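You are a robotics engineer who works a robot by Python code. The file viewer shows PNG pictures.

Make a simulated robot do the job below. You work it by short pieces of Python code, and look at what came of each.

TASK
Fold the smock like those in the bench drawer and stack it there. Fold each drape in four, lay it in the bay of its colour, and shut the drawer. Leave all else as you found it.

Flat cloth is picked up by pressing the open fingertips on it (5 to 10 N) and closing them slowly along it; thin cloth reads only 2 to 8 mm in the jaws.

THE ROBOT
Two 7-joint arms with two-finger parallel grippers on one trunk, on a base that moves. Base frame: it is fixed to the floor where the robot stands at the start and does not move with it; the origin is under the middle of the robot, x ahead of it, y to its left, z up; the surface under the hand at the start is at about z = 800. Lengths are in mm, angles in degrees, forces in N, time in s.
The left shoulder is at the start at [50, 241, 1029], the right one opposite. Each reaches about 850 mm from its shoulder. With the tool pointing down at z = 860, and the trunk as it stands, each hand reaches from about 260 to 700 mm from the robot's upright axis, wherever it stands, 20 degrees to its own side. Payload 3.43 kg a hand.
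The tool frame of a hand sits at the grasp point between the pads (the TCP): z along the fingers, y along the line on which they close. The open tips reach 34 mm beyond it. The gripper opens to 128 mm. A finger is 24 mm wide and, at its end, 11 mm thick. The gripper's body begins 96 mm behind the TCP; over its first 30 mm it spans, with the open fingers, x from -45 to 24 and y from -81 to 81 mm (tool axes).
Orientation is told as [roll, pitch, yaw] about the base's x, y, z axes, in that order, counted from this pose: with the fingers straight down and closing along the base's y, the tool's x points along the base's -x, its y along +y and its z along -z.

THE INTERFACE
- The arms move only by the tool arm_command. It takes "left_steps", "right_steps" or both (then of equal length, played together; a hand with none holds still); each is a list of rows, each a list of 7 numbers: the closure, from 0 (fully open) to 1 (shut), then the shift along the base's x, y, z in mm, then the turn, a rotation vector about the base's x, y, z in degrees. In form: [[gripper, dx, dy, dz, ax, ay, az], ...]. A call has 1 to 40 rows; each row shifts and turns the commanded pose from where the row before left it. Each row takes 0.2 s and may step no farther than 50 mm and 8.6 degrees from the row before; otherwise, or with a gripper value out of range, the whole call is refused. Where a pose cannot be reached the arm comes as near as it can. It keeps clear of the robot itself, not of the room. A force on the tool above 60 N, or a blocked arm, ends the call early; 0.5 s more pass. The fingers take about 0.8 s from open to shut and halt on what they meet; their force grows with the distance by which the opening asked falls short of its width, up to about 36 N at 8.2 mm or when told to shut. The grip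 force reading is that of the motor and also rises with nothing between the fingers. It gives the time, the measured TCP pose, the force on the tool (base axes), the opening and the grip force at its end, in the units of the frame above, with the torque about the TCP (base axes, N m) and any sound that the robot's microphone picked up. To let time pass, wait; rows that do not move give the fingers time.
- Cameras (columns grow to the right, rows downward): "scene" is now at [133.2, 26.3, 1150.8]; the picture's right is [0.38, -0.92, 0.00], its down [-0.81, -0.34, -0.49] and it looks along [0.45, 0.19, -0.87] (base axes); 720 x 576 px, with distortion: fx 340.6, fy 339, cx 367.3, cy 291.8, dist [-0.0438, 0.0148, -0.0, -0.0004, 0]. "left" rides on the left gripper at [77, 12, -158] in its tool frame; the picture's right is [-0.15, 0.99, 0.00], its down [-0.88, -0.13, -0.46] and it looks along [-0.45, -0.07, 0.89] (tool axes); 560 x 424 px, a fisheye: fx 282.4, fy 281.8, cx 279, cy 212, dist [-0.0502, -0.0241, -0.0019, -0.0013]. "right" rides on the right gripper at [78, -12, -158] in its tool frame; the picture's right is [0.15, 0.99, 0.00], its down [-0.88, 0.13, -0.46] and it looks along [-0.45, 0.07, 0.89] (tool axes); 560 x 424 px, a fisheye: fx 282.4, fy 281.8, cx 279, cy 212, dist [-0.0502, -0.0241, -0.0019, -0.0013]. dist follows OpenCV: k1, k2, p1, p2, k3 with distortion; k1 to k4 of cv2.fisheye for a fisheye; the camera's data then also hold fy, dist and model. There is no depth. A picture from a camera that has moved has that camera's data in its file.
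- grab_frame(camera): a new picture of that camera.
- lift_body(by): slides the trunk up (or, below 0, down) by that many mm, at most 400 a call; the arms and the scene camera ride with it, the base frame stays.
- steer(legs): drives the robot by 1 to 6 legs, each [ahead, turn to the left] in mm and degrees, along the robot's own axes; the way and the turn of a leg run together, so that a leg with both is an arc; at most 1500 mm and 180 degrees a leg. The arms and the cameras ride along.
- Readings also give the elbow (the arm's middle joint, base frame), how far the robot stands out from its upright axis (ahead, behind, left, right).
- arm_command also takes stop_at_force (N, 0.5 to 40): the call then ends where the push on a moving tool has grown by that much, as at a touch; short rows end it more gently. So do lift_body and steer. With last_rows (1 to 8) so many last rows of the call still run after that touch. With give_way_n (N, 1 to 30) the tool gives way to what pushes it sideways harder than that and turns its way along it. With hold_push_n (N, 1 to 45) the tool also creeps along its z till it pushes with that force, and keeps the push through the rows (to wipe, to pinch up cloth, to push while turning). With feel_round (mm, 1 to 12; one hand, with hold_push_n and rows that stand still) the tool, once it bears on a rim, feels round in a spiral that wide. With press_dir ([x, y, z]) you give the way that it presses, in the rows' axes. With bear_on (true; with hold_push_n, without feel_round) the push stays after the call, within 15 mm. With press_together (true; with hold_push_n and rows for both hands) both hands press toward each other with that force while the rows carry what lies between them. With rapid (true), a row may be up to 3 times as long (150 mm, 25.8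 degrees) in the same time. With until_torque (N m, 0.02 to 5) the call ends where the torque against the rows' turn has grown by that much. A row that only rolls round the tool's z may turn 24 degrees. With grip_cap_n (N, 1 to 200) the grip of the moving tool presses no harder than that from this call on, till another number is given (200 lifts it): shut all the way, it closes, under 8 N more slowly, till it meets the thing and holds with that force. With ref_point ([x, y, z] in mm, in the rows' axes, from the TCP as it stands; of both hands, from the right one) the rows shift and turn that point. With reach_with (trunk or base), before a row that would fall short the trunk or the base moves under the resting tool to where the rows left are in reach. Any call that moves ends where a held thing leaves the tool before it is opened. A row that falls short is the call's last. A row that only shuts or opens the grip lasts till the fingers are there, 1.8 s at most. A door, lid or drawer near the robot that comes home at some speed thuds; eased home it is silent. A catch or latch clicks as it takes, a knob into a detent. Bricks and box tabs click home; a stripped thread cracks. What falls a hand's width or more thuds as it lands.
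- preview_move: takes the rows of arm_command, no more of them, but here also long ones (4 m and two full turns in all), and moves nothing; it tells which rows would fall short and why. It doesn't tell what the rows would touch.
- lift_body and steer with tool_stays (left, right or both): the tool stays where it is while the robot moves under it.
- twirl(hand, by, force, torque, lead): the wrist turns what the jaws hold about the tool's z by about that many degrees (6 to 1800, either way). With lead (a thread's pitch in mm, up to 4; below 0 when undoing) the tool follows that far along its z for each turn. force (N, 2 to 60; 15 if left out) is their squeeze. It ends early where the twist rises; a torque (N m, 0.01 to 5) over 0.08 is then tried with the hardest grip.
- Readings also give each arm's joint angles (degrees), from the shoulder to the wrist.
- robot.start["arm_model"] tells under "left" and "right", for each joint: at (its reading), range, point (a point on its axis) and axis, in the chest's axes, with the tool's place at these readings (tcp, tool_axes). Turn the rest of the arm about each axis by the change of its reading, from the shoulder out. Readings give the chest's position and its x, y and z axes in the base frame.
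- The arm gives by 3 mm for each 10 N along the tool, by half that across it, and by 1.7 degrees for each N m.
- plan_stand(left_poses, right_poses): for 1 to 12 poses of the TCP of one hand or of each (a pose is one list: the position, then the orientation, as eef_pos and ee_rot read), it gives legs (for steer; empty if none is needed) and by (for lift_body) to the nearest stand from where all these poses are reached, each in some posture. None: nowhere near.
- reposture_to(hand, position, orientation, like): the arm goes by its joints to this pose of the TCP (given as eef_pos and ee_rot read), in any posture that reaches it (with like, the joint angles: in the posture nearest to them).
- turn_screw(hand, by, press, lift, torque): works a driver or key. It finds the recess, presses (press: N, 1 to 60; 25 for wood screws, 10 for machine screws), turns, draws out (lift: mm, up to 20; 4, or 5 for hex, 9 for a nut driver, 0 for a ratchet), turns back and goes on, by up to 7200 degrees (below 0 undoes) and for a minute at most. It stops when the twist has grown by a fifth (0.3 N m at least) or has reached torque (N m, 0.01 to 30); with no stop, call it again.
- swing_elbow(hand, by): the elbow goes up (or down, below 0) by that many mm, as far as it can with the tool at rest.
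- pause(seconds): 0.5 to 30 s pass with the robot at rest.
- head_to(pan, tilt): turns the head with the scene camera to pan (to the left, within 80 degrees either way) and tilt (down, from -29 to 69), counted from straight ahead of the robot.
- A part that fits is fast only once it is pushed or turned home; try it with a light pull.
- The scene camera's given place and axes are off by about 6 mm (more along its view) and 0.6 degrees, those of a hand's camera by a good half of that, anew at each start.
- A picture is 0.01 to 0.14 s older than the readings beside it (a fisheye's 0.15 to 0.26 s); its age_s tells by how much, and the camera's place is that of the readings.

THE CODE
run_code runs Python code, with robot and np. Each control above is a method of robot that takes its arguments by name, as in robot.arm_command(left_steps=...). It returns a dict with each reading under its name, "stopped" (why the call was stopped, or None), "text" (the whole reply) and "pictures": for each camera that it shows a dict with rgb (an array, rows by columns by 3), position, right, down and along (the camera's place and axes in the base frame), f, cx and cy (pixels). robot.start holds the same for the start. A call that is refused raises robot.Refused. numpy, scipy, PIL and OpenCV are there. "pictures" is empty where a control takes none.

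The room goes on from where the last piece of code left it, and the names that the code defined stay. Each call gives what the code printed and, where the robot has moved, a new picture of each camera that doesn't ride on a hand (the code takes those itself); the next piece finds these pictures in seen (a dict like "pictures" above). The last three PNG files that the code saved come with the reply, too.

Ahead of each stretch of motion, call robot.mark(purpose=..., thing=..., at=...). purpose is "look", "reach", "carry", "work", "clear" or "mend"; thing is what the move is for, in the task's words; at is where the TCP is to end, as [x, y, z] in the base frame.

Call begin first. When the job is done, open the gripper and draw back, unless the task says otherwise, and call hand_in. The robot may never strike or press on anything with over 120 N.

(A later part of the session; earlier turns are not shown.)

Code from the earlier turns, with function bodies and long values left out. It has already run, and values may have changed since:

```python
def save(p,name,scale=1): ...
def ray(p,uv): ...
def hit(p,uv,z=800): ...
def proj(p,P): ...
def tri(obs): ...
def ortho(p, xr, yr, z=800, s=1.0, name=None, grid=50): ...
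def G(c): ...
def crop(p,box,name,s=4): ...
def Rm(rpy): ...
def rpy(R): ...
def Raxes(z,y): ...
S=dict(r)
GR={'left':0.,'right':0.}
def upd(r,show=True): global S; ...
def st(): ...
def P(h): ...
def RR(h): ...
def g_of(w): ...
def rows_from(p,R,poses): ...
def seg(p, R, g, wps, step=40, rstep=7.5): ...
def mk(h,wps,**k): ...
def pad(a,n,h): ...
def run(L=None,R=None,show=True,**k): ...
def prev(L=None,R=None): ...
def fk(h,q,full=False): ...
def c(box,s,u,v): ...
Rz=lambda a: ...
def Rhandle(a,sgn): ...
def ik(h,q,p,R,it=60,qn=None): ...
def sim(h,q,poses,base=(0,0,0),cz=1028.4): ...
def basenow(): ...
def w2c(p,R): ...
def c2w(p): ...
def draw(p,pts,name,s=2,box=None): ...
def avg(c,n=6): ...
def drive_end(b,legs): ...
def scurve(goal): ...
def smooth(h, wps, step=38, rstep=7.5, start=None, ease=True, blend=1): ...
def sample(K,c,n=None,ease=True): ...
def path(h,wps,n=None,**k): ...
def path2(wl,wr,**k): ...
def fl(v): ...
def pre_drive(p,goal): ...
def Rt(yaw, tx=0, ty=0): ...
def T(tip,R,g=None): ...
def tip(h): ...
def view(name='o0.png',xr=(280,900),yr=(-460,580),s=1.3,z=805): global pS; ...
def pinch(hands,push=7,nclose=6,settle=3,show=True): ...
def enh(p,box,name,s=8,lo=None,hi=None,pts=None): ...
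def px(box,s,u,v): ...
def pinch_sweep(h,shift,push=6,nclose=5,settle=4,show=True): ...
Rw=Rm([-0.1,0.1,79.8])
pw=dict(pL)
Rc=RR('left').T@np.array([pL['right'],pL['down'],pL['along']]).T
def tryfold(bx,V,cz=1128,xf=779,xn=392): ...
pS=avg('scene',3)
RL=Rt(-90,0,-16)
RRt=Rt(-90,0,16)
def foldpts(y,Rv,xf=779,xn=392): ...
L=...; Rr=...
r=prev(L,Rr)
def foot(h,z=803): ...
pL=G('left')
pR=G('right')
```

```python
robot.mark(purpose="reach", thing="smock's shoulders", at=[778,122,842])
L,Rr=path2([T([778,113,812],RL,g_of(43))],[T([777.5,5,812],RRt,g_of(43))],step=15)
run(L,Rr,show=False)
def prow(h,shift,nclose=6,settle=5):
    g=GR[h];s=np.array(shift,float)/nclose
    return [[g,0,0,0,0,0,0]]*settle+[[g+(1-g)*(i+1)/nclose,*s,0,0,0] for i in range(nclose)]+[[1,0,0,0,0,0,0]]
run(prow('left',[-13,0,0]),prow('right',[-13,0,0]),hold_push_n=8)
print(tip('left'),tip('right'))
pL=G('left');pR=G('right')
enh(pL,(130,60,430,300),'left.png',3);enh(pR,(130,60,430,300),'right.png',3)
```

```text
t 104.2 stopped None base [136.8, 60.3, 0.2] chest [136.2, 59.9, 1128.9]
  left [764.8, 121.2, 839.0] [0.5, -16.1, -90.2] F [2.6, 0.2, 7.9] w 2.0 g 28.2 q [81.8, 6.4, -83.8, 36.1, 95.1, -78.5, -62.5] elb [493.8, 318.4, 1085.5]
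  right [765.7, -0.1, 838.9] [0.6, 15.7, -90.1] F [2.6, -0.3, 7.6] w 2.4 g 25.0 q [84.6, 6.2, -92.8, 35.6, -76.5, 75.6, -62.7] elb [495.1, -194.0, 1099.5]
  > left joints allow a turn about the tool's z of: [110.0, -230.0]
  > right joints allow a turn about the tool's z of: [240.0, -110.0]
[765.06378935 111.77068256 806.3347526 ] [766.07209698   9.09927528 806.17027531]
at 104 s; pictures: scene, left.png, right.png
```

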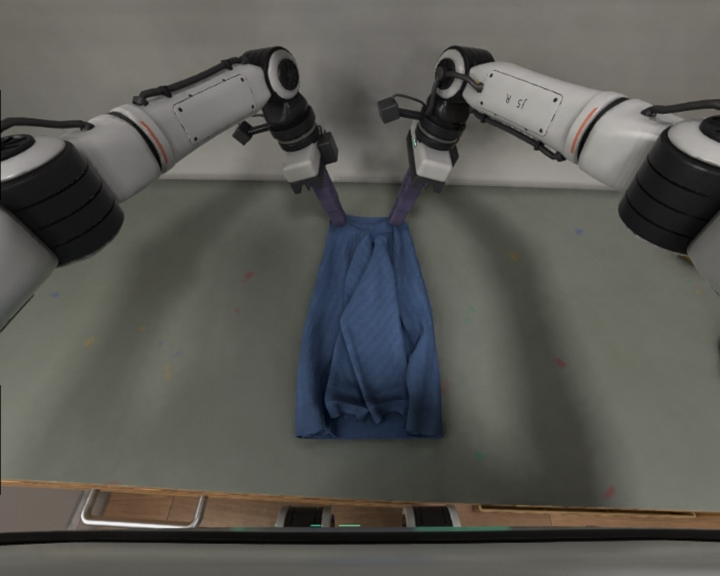

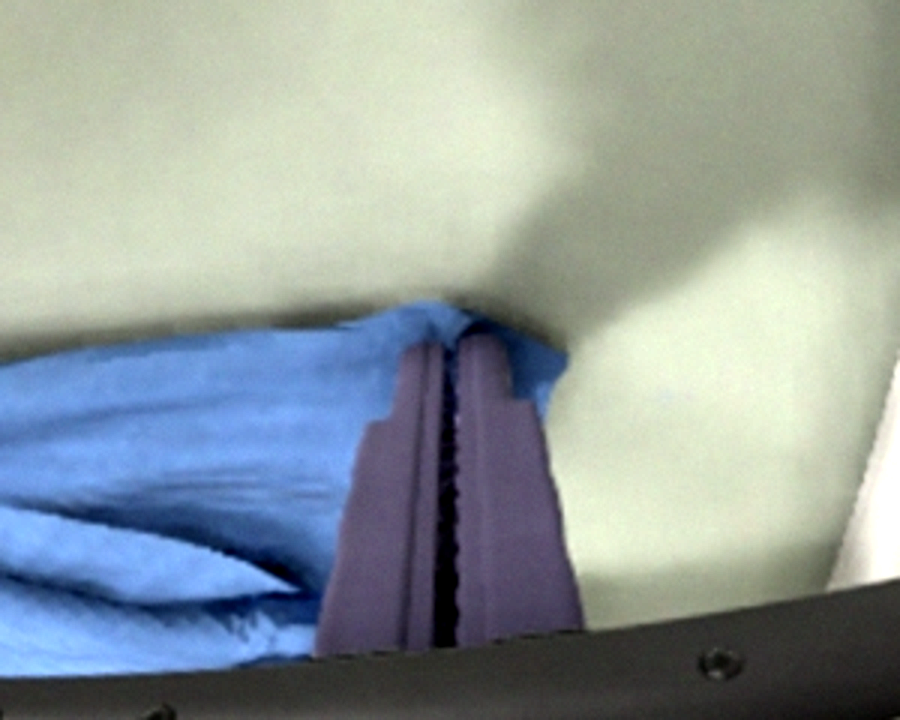

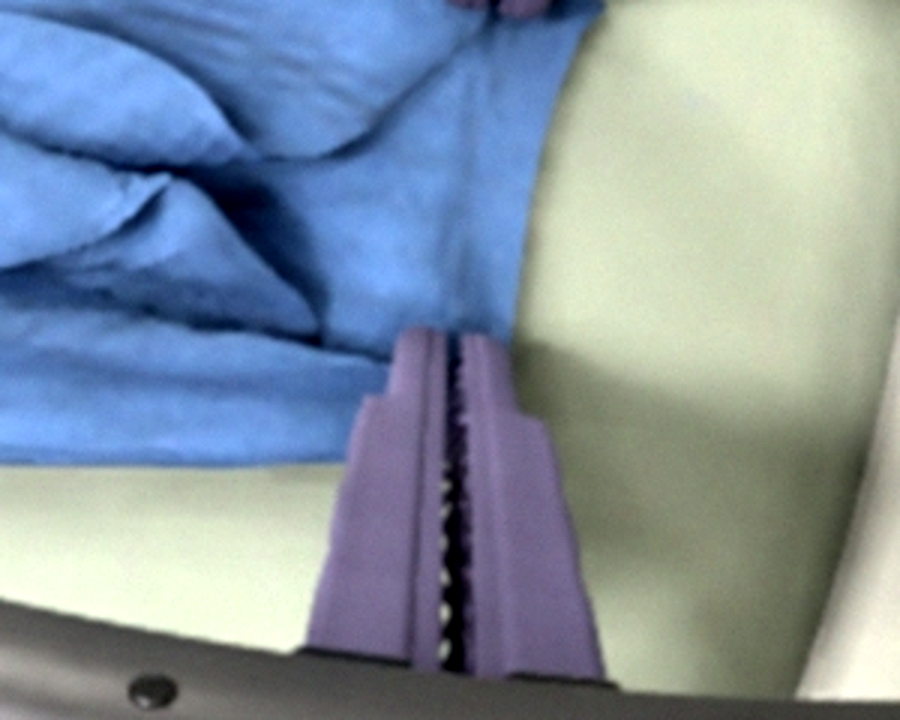

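```python
robot.mark(purpose="work", thing="smock, fold in half", at=[410,122,860])
def arc(y,Rv,pts): return [T([x,y,z],Rv,1) for x,z in pts]
pts=[(759,835),(725,885),(655,918),(560,920),(500,905)]
L,Rr=path2(arc(114,RL,pts),arc(5,RRt,pts),step=28)
r=prev(L,Rr)
if 'every row' in r['text']: run(L,Rr)
pL=G('left');pR=G('right')
enh(pL,(0,0,560,330),'left.png',2);enh(pR,(0,0,560,330),'right.png',2)
```

```text
14 rows: every row is in reach
t 107.4 stopped None base [136.8, 60.3, 0.2] chest [135.3, 59.7, 1128.8]
  left [498.2, 123.5, 935.1] [-0.4, -16.0, -89.9] F [0.4, -0.2, -0.9] w 2.0 g 28.6 q [87.9, 39.1, -81.3, 121.6, 94.8, -81.2, -7.5] elb [436.5, 482.0, 1124.0]
  right [501.2, -4.9, 933.2] [-0.5, 16.0, -89.8] F [-0.4, 0.0, -0.1] w 2.5 g 23.5 q [96.9, 39.6, -91.7, 120.7, -80.9, 73.9, -9.6] elb [436.2, -360.3, 1158.3]
  > left joints allow a turn about the tool's z of: [160.0, -180.0]
  > right joints allow a turn about the tool's z of: [210.0, -160.0]
at 107 s; pictures: scene, left.png, right.png
```

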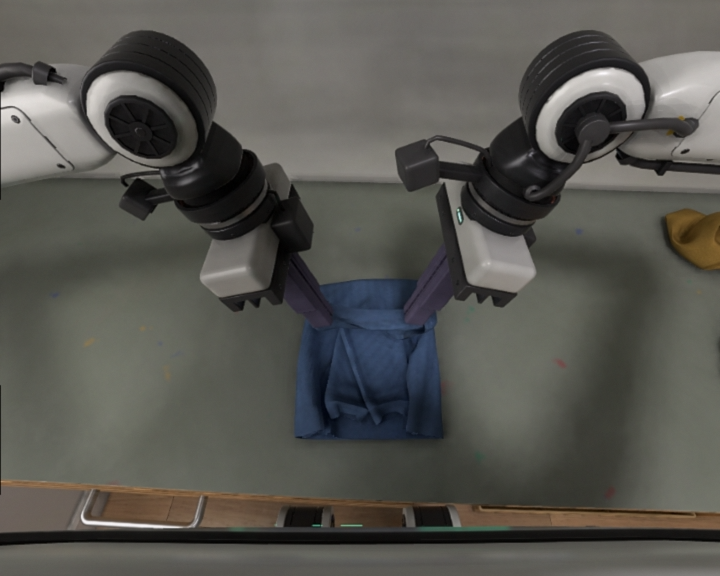

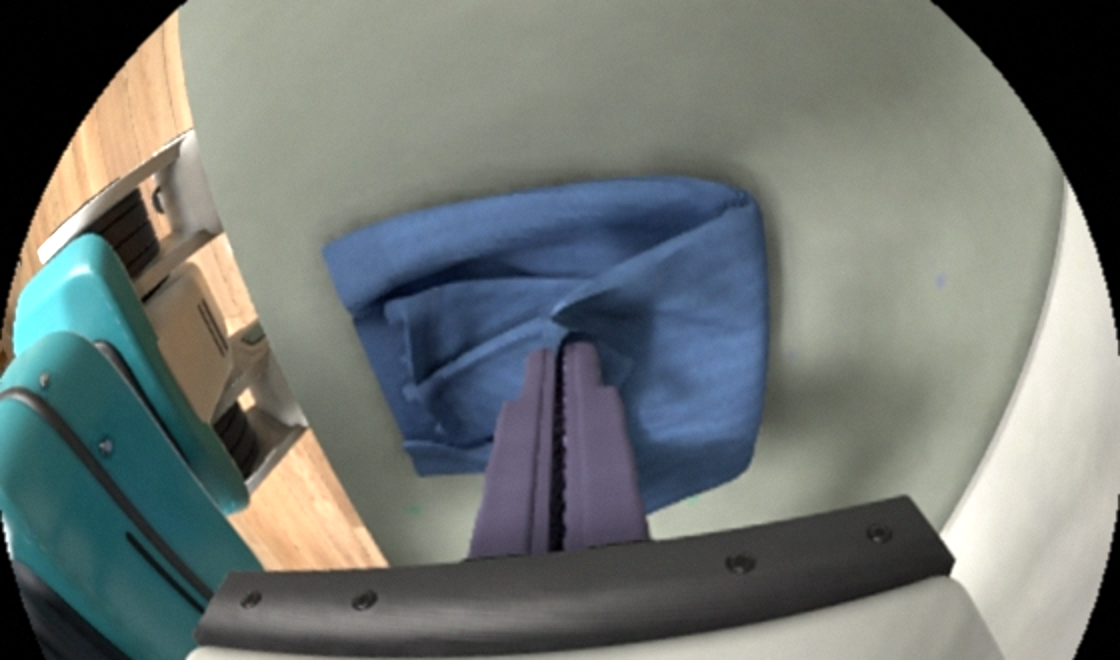

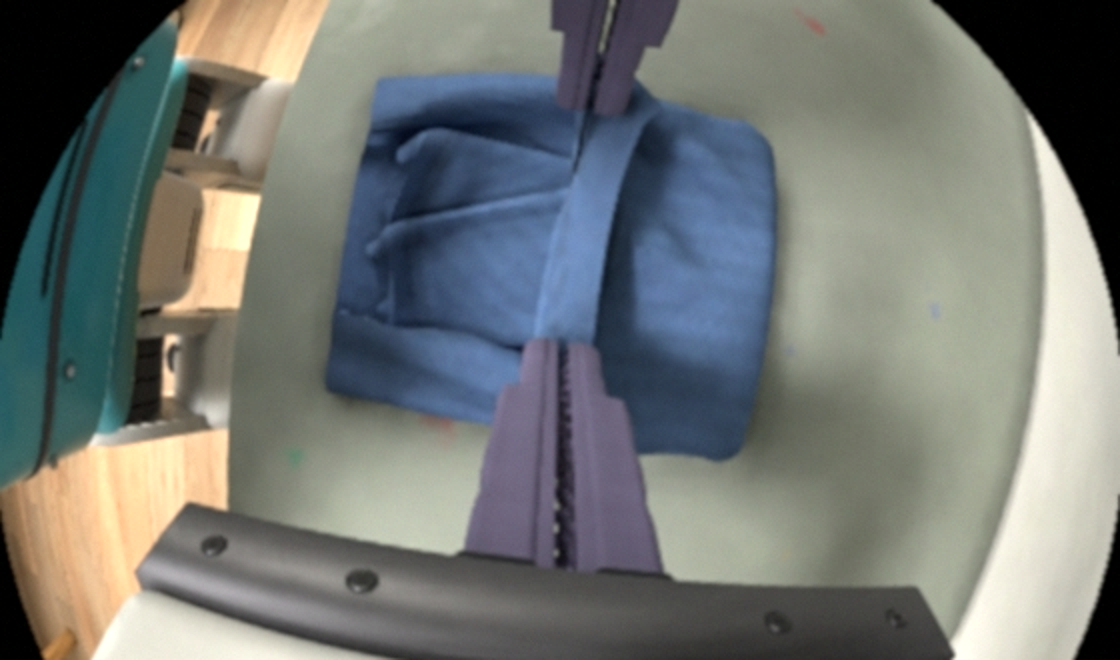

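```python
pts=[(455,882),(420,848),(405,828)]
L,Rr=path2(arc(113,RL,pts),arc(4,RRt,pts),step=25)
r=prev(L,Rr)
if 'every row' in r['text']: run(L,Rr)
pL=G('left');pR=G('right')
enh(pL,(0,0,560,330),'left.png',2);enh(pR,(0,0,560,330),'right.png',2)
view(xr=(320,850),yr=(-250,350),s=2,z=815)
```

```text
7 rows: every row is in reach
t 109.3 stopped None base [136.8, 60.3, 0.2] chest [135.3, 59.6, 1128.5]
  left [404.8, 122.3, 861.0] [-0.3, -16.0, -89.9] F [0.6, -1.7, 1.0] w 2.0 g 28.5 q [80.2, 40.4, -90.8, 139.3, 77.4, -75.1, 9.0] elb [428.7, 487.4, 1086.3]
  right [403.2, -6.9, 860.5] [0.3, 16.1, -90.1] F [0.2, 0.5, 0.0] w 2.4 g 24.1 q [90.2, 40.6, -100.8, 140.2, -101.4, 67.3, 11.1] elb [434.2, -369.3, 1124.7]
  > left joints allow a turn about the tool's z of: [180.0, -170.0]
  > right joints allow a turn about the tool's z of: [160.0, -180.0]
at 109 s; pictures: scene, left.png, right.png, o0.png
```

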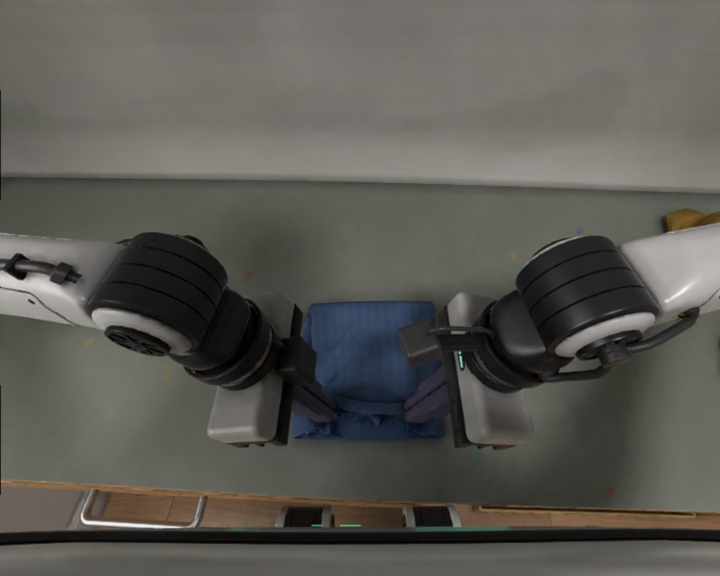

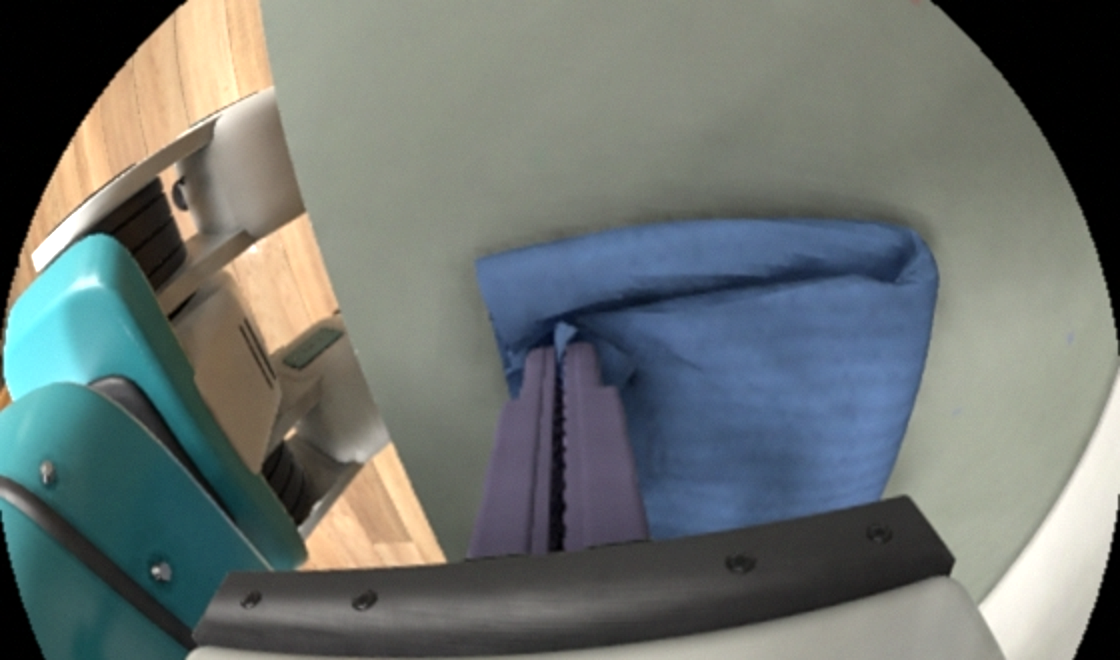

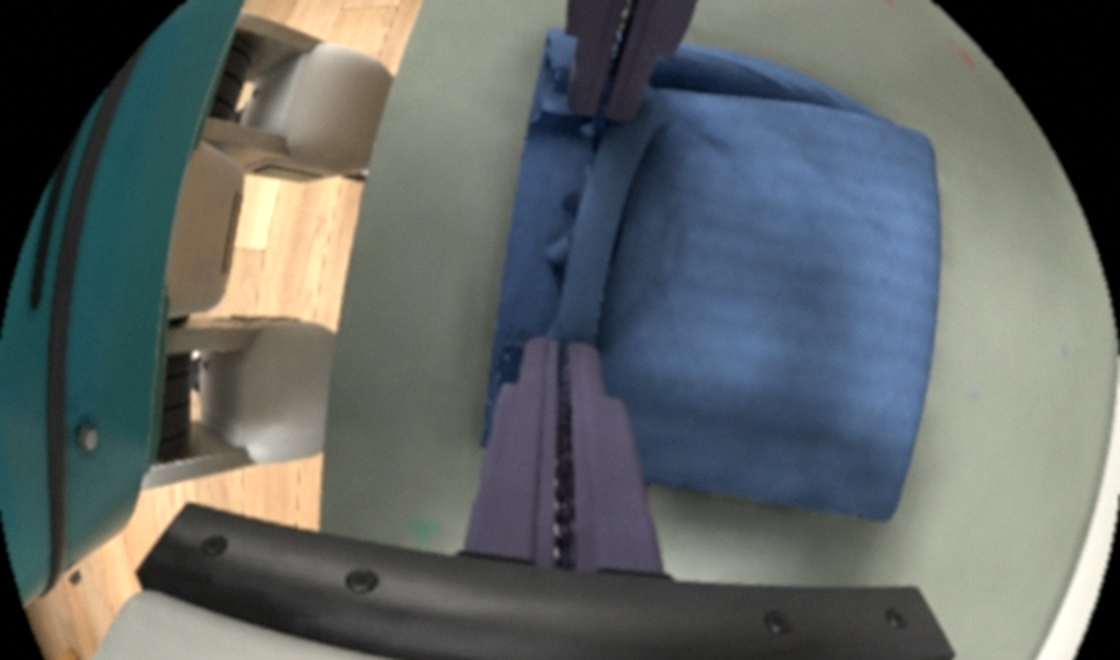

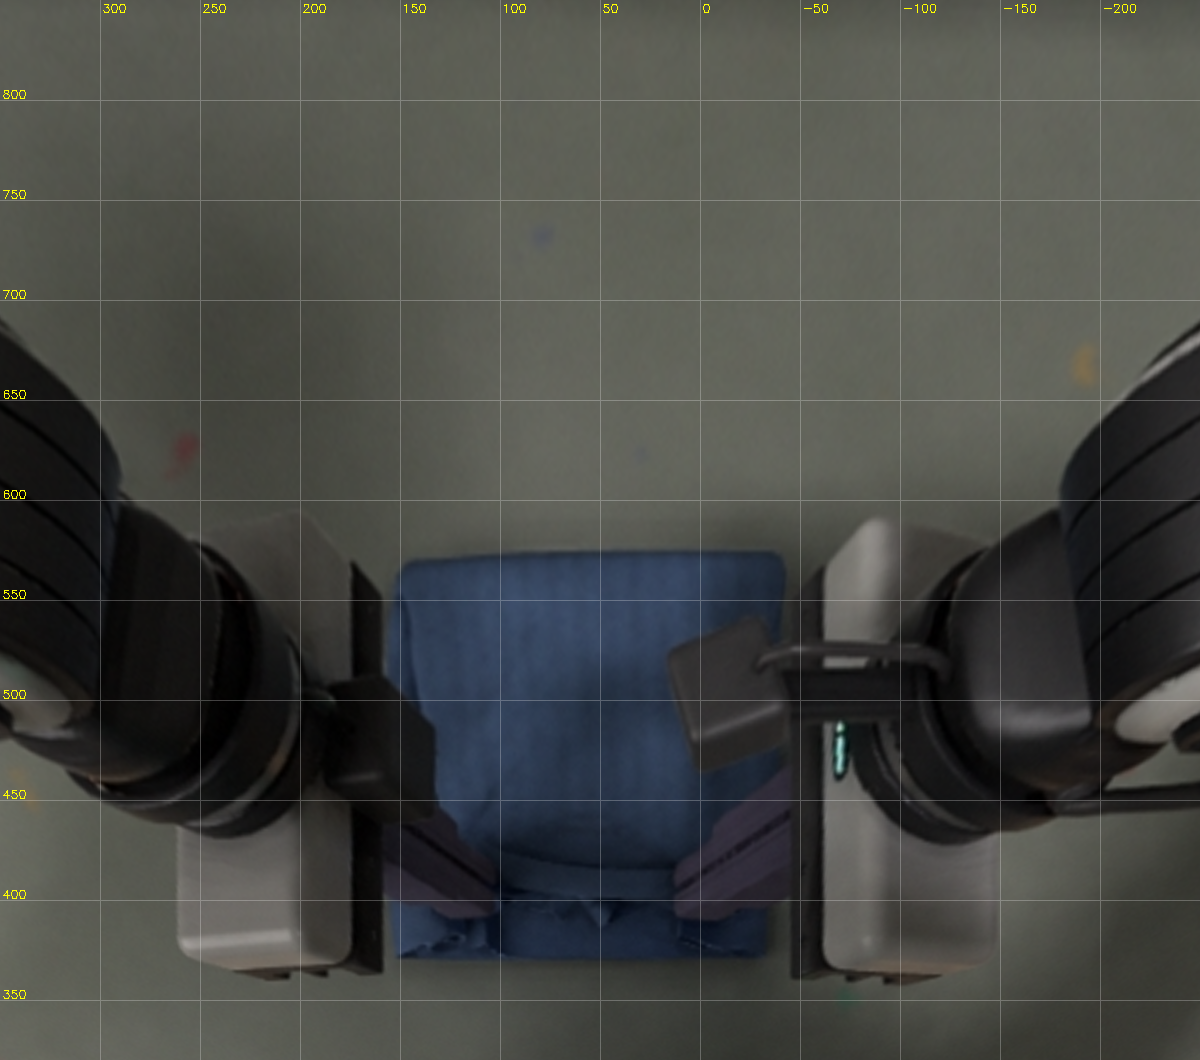

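```python
robot.mark(purpose="clear", thing="smock's shoulders", at=[405,130,890])
run([[g_of(30),0,0,0,0,0,0]],[[g_of(30),0,0,0,0,0,0]],show=False)
run([[g_of(30),-2,3,8,0,0,0],[g_of(30),-2,5,14,0,0,0]],[[g_of(30),-2,-3,8,0,0,0],[g_of(30),-2,-5,14,0,0,0]])
pL=G('left');pR=G('right')
enh(pL,(130,60,480,300),'left.png',3);enh(pR,(130,0,480,300),'right.png',3)
view(xr=(320,650),yr=(-150,270),s=3,z=815)
```

```text
t 111.1 stopped None base [136.8, 60.3, 0.2] chest [136.3, 60.6, 1127.0]
  left [402.0, 129.7, 881.9] [0.3, -16.1, -90.2] F [0.3, -0.2, 0.1] w 29.6 g 0.1 q [82.9, 42.1, -87.8, 141.5, 81.8, -76.6, 9.4] elb [429.6, 495.6, 1098.4]
  right [400.1, -14.6, 881.7] [0.1, 16.3, -90.1] F [-0.5, -0.6, -0.2] w 29.6 g 0.1 q [94.6, 43.0, -99.0, 142.2, -95.6, 67.9, 10.1] elb [424.1, -378.4, 1141.8]
  > left joints allow a turn about the tool's z of: [180.0, -160.0]
  > right joints allow a turn about the tool's z of: [160.0, -180.0]
at 112 s; pictures: scene, left.png, right.png, o0.png
```

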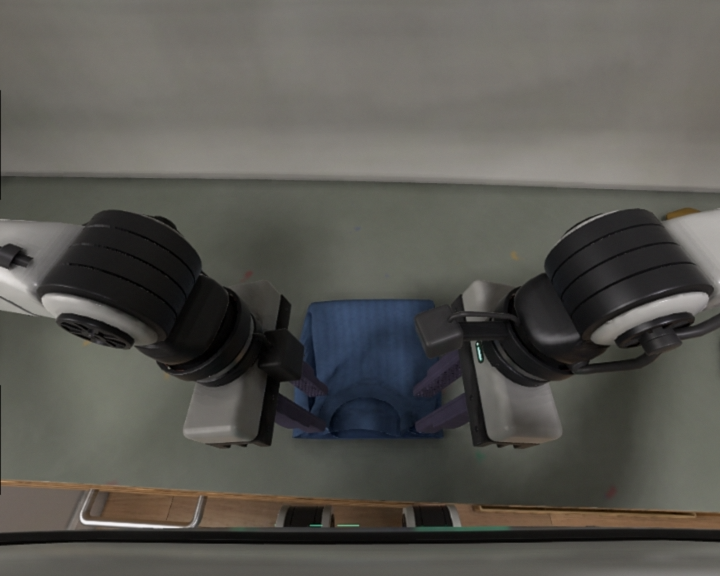

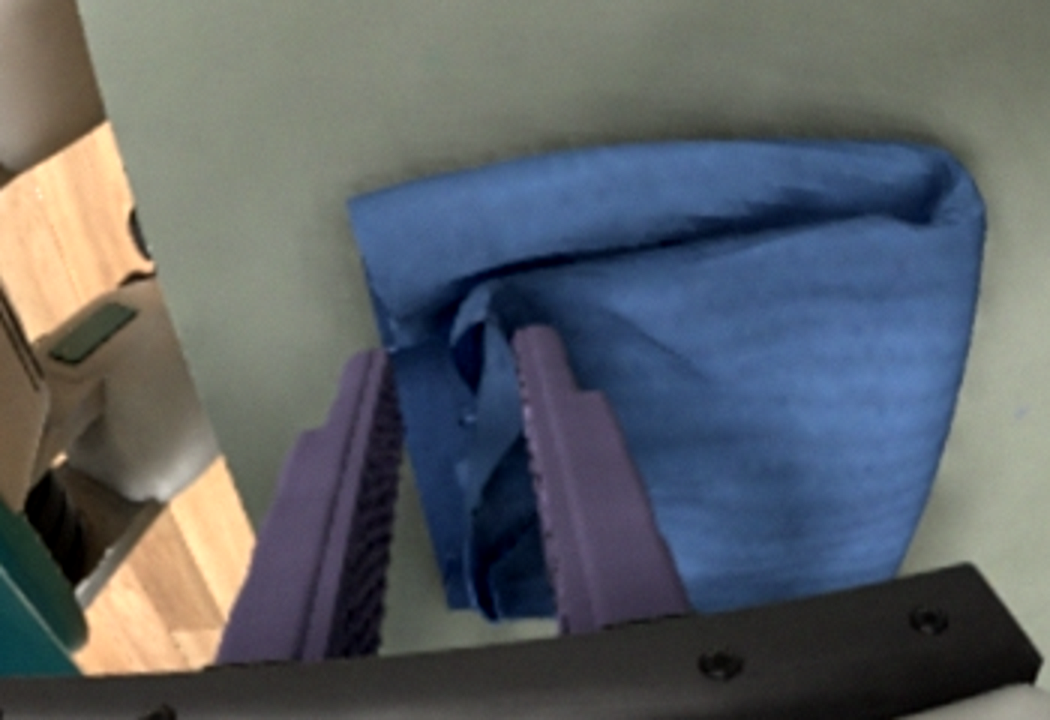

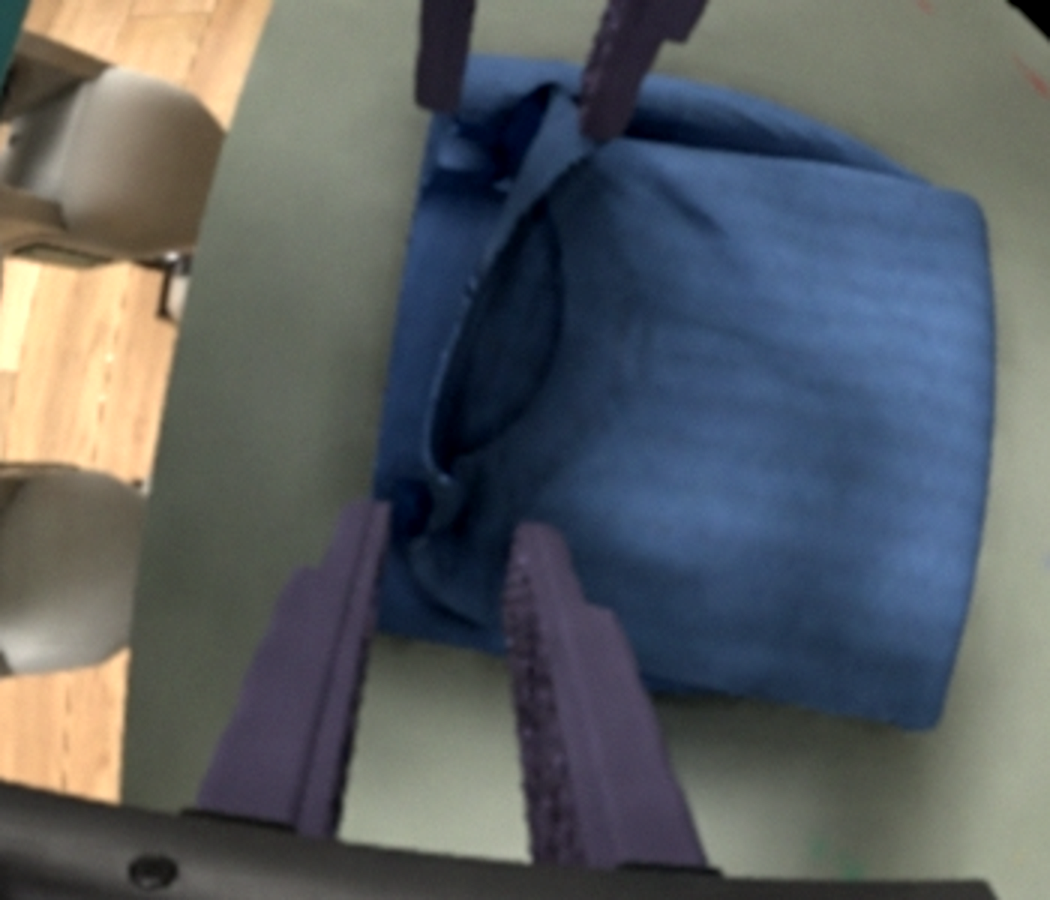

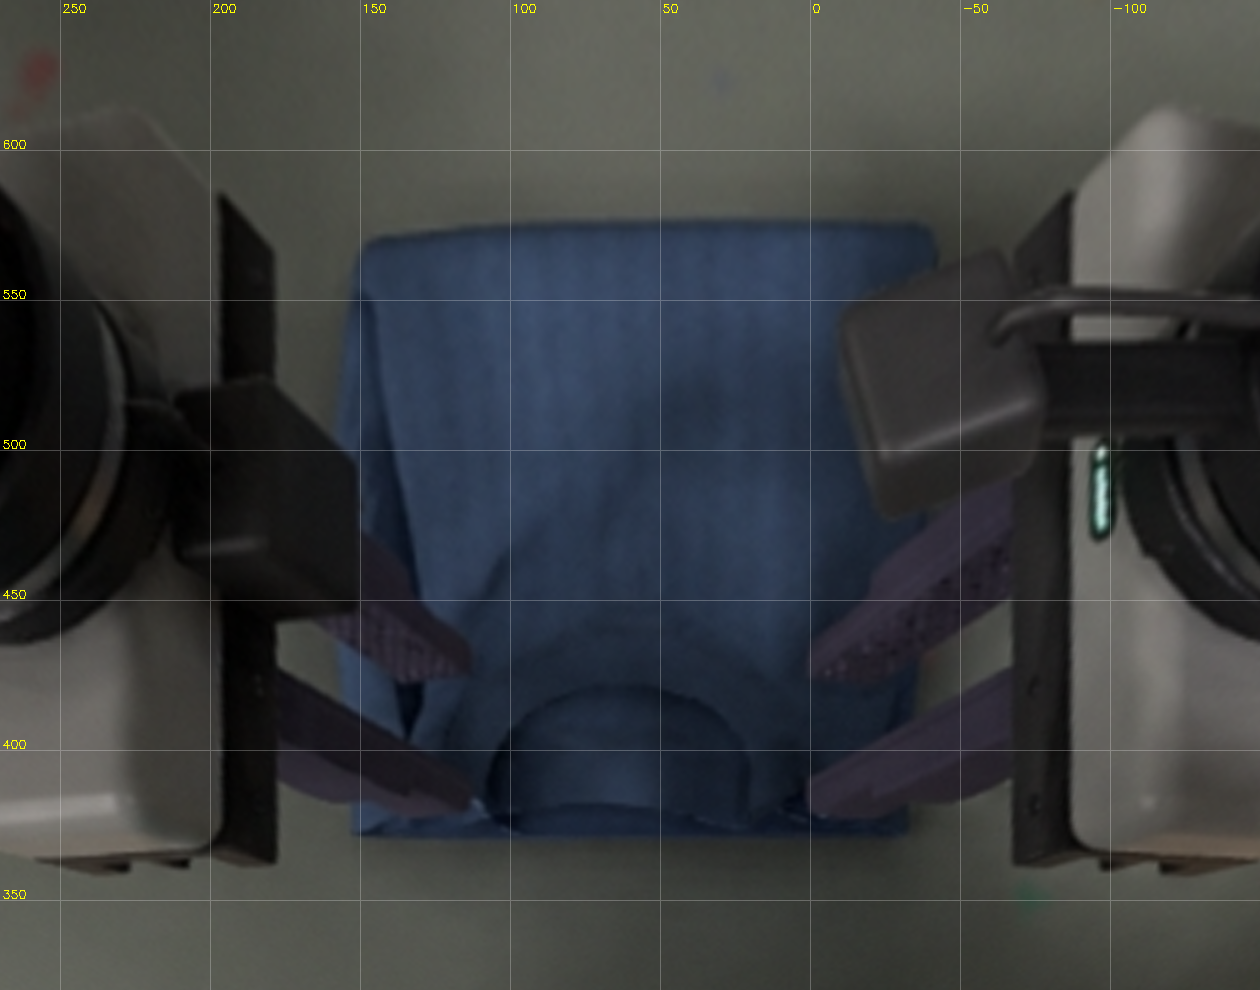

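```python
robot.mark(purpose="work", thing="smock's collar", at=[372,115,858])
L=path('left',[T([402,106,829],Rt(-90,0,-16)),T([364,106,826],Rt(-90,-7,-16))],step=14,rstep=4)
Rr=path('right',[([440,-190,915],Rt(-40),None)],n=len(L)+2,step=45,rstep=8.3)
r=prev(L,Rr)
if 'every row' in r['text']:
    run(L,Rr)
    robot.mark(purpose="reach", thing="folded smock", at=[560,130,900])
    run(path('left',[T([385,115,865],Rt(-90,-6,-14)),T([530,190,880],Rt(-90,-12,-6),g_of(50))]))
pL=G('left');pR=G('right')
enh(pL,(0,60,430,300),'left.png',3);enh(pR,(230,0,560,300),'right.png',3)
view(xr=(320,650),yr=(-150,270),s=3,z=815)
```

```text
9 rows: every row is in reach
t 114.1 stopped None base [136.8, 60.3, 0.2] chest [136.9, 60.4, 1127.3]
  left [366.1, 115.4, 859.0] [-7.5, -16.0, -88.9] F [-0.2, 0.7, -0.2] w 29.6 g 0.1 q [78.3, 38.3, -90.2, 140.1, 82.4, -75.1, 11.1] elb [436.0, 476.4, 1078.5]
  right [438.5, -189.1, 916.8] [-0.1, -0.3, -39.9] F [-0.5, -0.1, -0.5] w 29.6 g 0.1 q [103.0, 68.9, -98.2, 138.8, -84.2, 89.3, -70.6] elb [313.3, -461.7, 1153.9]
  > left joints allow a turn about the tool's z of: [180.0, -160.0]
  > right joints allow a turn about the tool's z of: [240.0, -100.0]
t 116.1 stopped None base [136.8, 60.3, 0.2] chest [136.1, 59.9, 1127.5]
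  left [537.9, 194.3, 912.4] [-12.1, -6.0, -89.4] F [0.3, -0.2, 0.3] w 50.5 g 0.0 q [87.7, 38.9, -84.7, 103.6, 102.6, -93.7, -24.5] elb [440.2, 482.2, 1123.8]
  right [438.3, -188.8, 916.7] [-0.1, -0.5, -40.0] F [0.2, -0.7, 0.3] w 29.6 g 0.0 q [102.9, 68.8, -98.3, 138.8, -84.5, 89.2, -70.3] elb [315.4, -464.5, 1156.1]
  > left joints allow a turn about the tool's z of: [150.0, -200.0]
at 116 s; pictures: scene, left.png, right.png, o0.png
```

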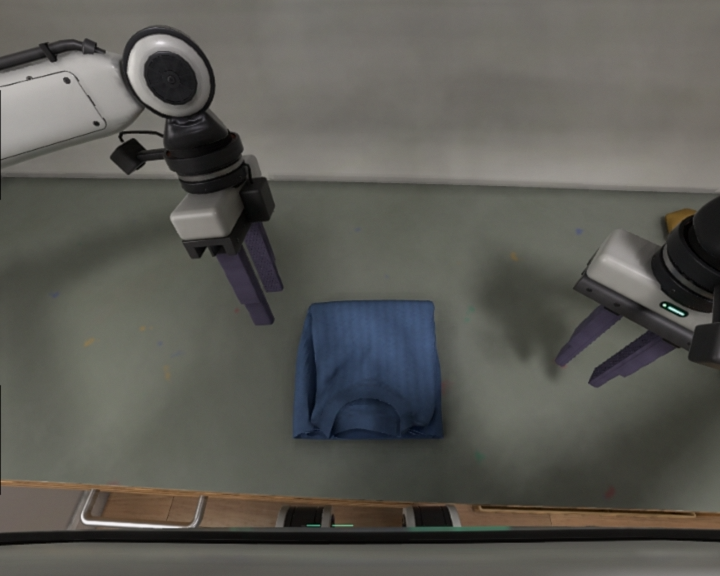

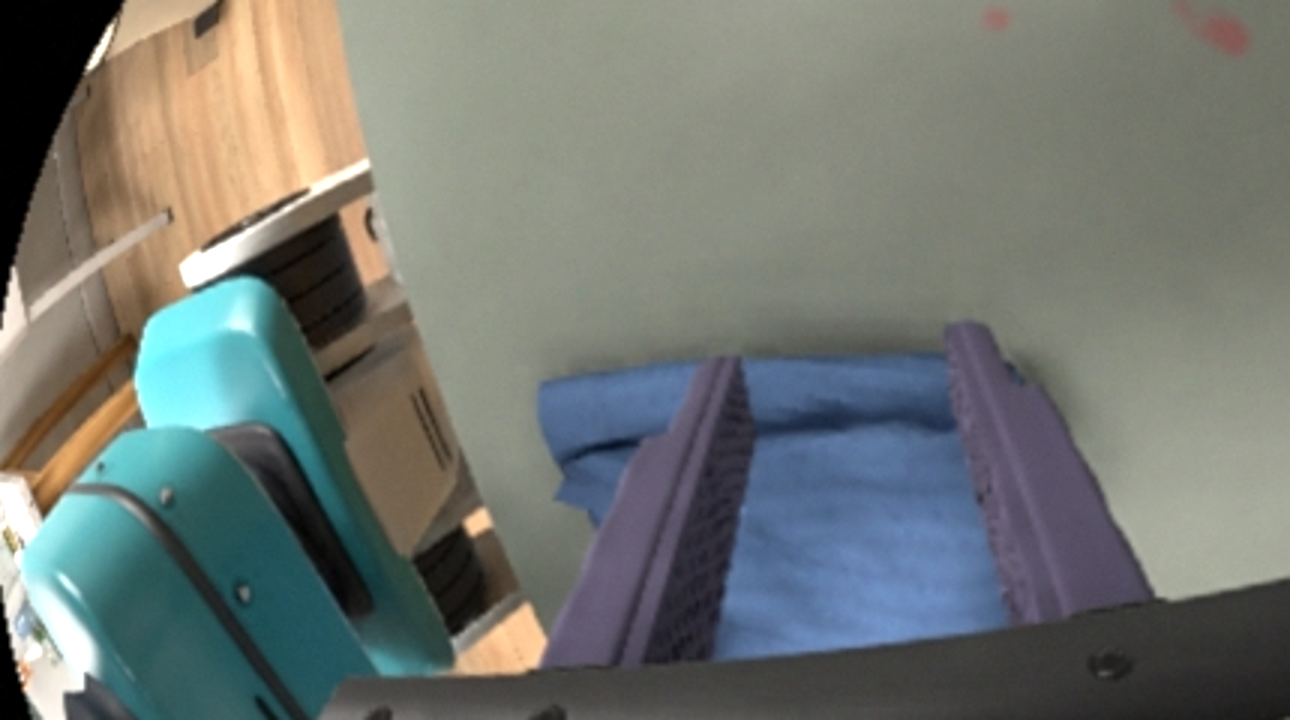

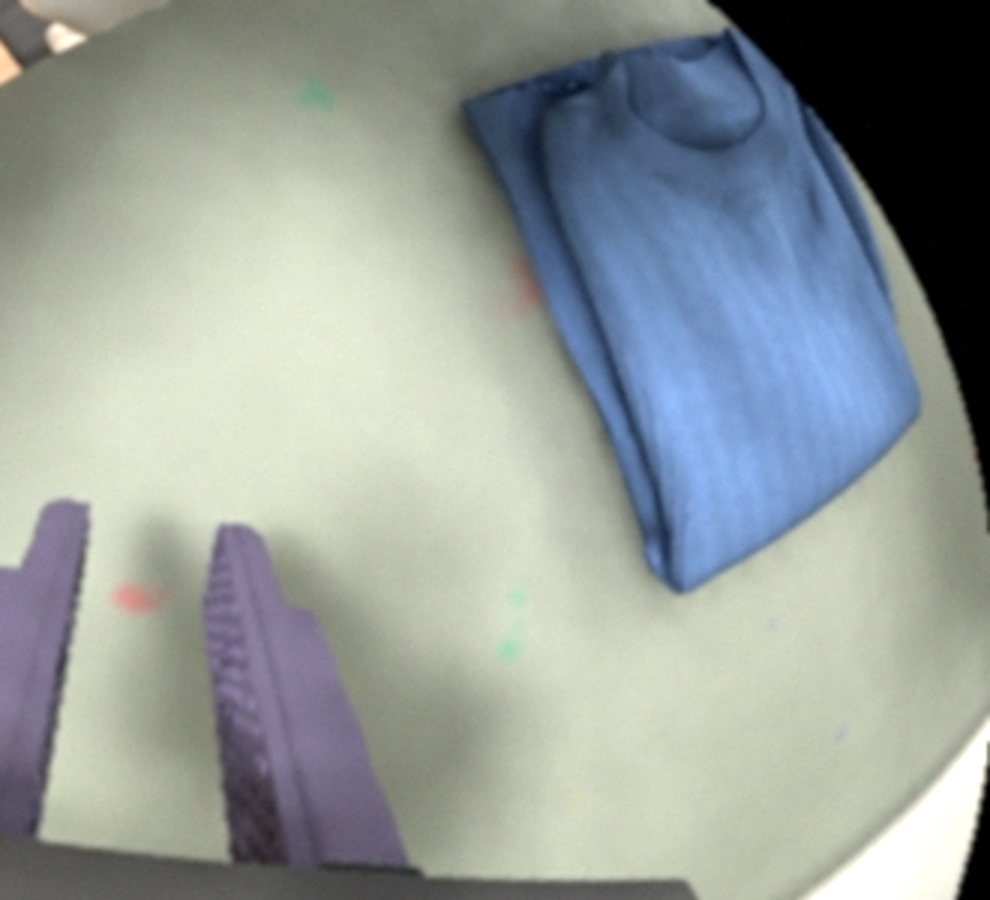

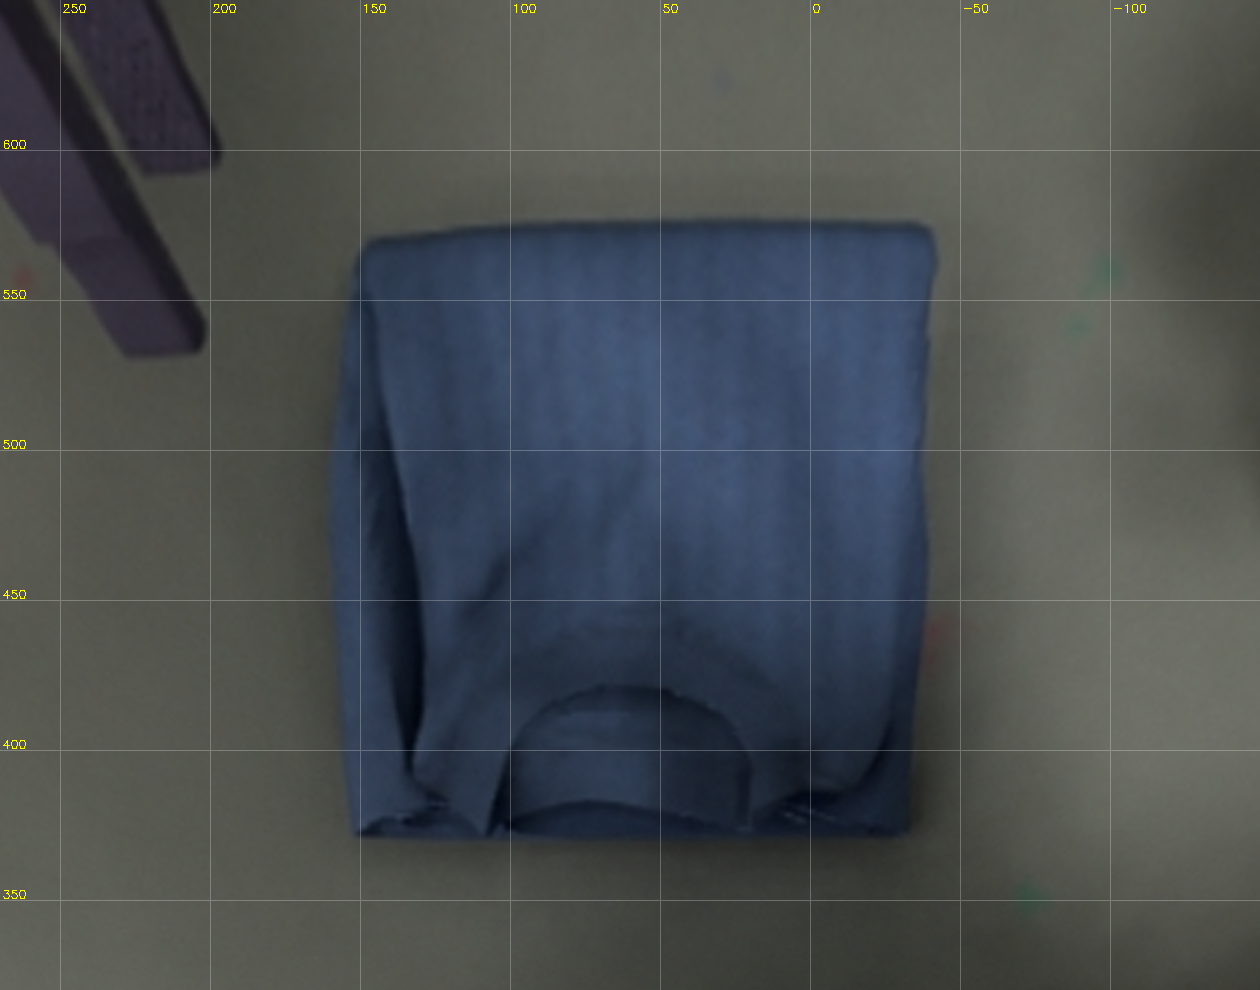

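```python
def oc(u,v,xr=650,yr=270,s=3,z=815): return proj(pS,[[xr-v/s,yr-u/s,z]])[0]
print('fold corner R',tri([(pS,oc(930,232)),(pR,px((230,0),3,682,590))]))
print('fold corner L',tri([(pS,oc(366,245)),(pR,px((230,0),3,920,405))]))
print('collar tip L',tri([(pS,oc(484,830)),(pR,px((230,0),3,730,32))]))
print('neck',tri([(pS,oc(620,686)),(pR,px((230,0),3,722,148))]))
# trailer model for the drag
from scipy.interpolate import splprep,splev
def tractrix(pts,h0,Lr=125,n=400):
    tck,u=splprep(np.array(pts,float).T,s=0,k=3);C=np.array(splev(np.linspace(0,1,n),tck)).T
    tail=C[0]-Lr*np.array([np.cos(np.radians(h0)),np.sin(np.radians(h0))]);H=[];Tl=[]
    for c_ in C:
        d=c_-tail;d/=np.linalg.norm(d);tail=c_-Lr*d;H.append(np.degrees(np.arctan2(d[1],d[0])));Tl.append(tail)
    return C,np.degrees(np.unwrap(np.radians(H))),np.array(Tl)
pts=[(552,57),(620,90),(690,200),(715,340),(690,490),(620,590),(520,620),(430,605),(362,585)]
C,H,Tl=tractrix(pts,0)
for i in range(0,400,40):print(C[i].round(),H[i].round(),Tl[i].round())
print(C[-1],H[-1],Tl[-1])
```

```text
fold corner R (array([561.2, -35.9, 835.3]), [1.6, 1.6])
fold corner L (array([554.5, 143.2, 839. ]), [1.4, 1.4])
collar tip L (array([372.9, 107.8, 826.6]), [2.0, 2.0])
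neck (array([420. ,  63.4, 822.4]), [0.9, 0.9])
[552.  57.] 0.0 [427.  57.]
[630.  99.] 15.0 [509.  66.]
[679. 174.] 36.0 [578. 100.]
[707. 260.] 55.0 [634. 158.]
[715. 348.] 70.0 [672. 231.]
[706. 437.] 83.0 [691. 313.]
[676. 522.] 97.0 [691. 398.]
[619. 591.] 114.0 [670. 477.]
[534. 619.] 138.0 [627. 536.]
[446. 609.] 162.0 [564. 571.]
[362. 585.] 178.70890311601775 [486.96826533 582.18350192]
at 116 s; pictures: none, as the robot has not moved
```

```python
RG=Rt(-90,-20,0)
robot.mark(purpose="reach", thing="folded smock", at=[567,57,850])
L=path('left',[T([556,80,872],RG,g_of(58)),T([556,57,850],RG),T([556,57,820],RG)],step=28)
r=prev(L)
if 'every row' in r['text']:
    run(L)
    pL=G('left');enh(pL,(60,60,460,300),'l1.png',3)
    run(prow('left',[-16,0,0],nclose=8,settle=5),hold_push_n=6)
    print(tip('left'))
    pL=G('left');enh(pL,(60,60,460,300),'l2.png',3)
    pR=G('right');enh(pR,(330,0,560,260),'right.png',4)
```

```text
9 rows: every row is in reach
t 118.3 stopped None base [136.8, 60.3, 0.2] chest [136.4, 60.8, 1126.0]
  left [567.2, 56.9, 851.7] [-19.8, 0.3, -90.0] F [0.1, 0.2, -0.3] w 58.3 g 0.2 q [83.6, 6.0, -90.2, 69.0, 102.0, -96.0, -26.3] elb [492.3, 313.5, 1091.8]
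  right [438.2, -188.7, 916.4] [-0.1, -0.3, -40.0] F [0.1, -0.6, -0.5] w 29.6 g 0.1 q [103.2, 68.8, -98.0, 138.8, -83.9, 89.5, -70.3] elb [318.1, -463.4, 1152.5]
  > left joints allow a turn about the tool's z of: [140.0, -200.0]
t 121.4 stopped None base [136.8, 60.3, 0.2] chest [136.1, 60.8, 1126.0]
  left [550.7, 56.3, 849.8] [-19.6, -0.1, -89.8] F [2.0, 0.1, 7.2] w 13.3 g 36.0 q [83.0, 7.9, -89.8, 74.5, 101.5, -95.1, -22.8] elb [496.2, 323.6, 1086.5]
  right [437.6, -189.4, 916.6] [-0.1, -0.3, -40.0] F [0.5, -0.1, -1.0] w 29.6 g 0.1 q [103.2, 68.8, -98.0, 138.8, -83.9, 89.5, -70.3] elb [318.1, -463.4, 1152.5]
  > left joints allow a turn about the tool's z of: [150.0, -200.0]
[539.29491125  56.20428544 817.77009539]
at 121 s; pictures: scene, l1.png, l2.png, right.png
```

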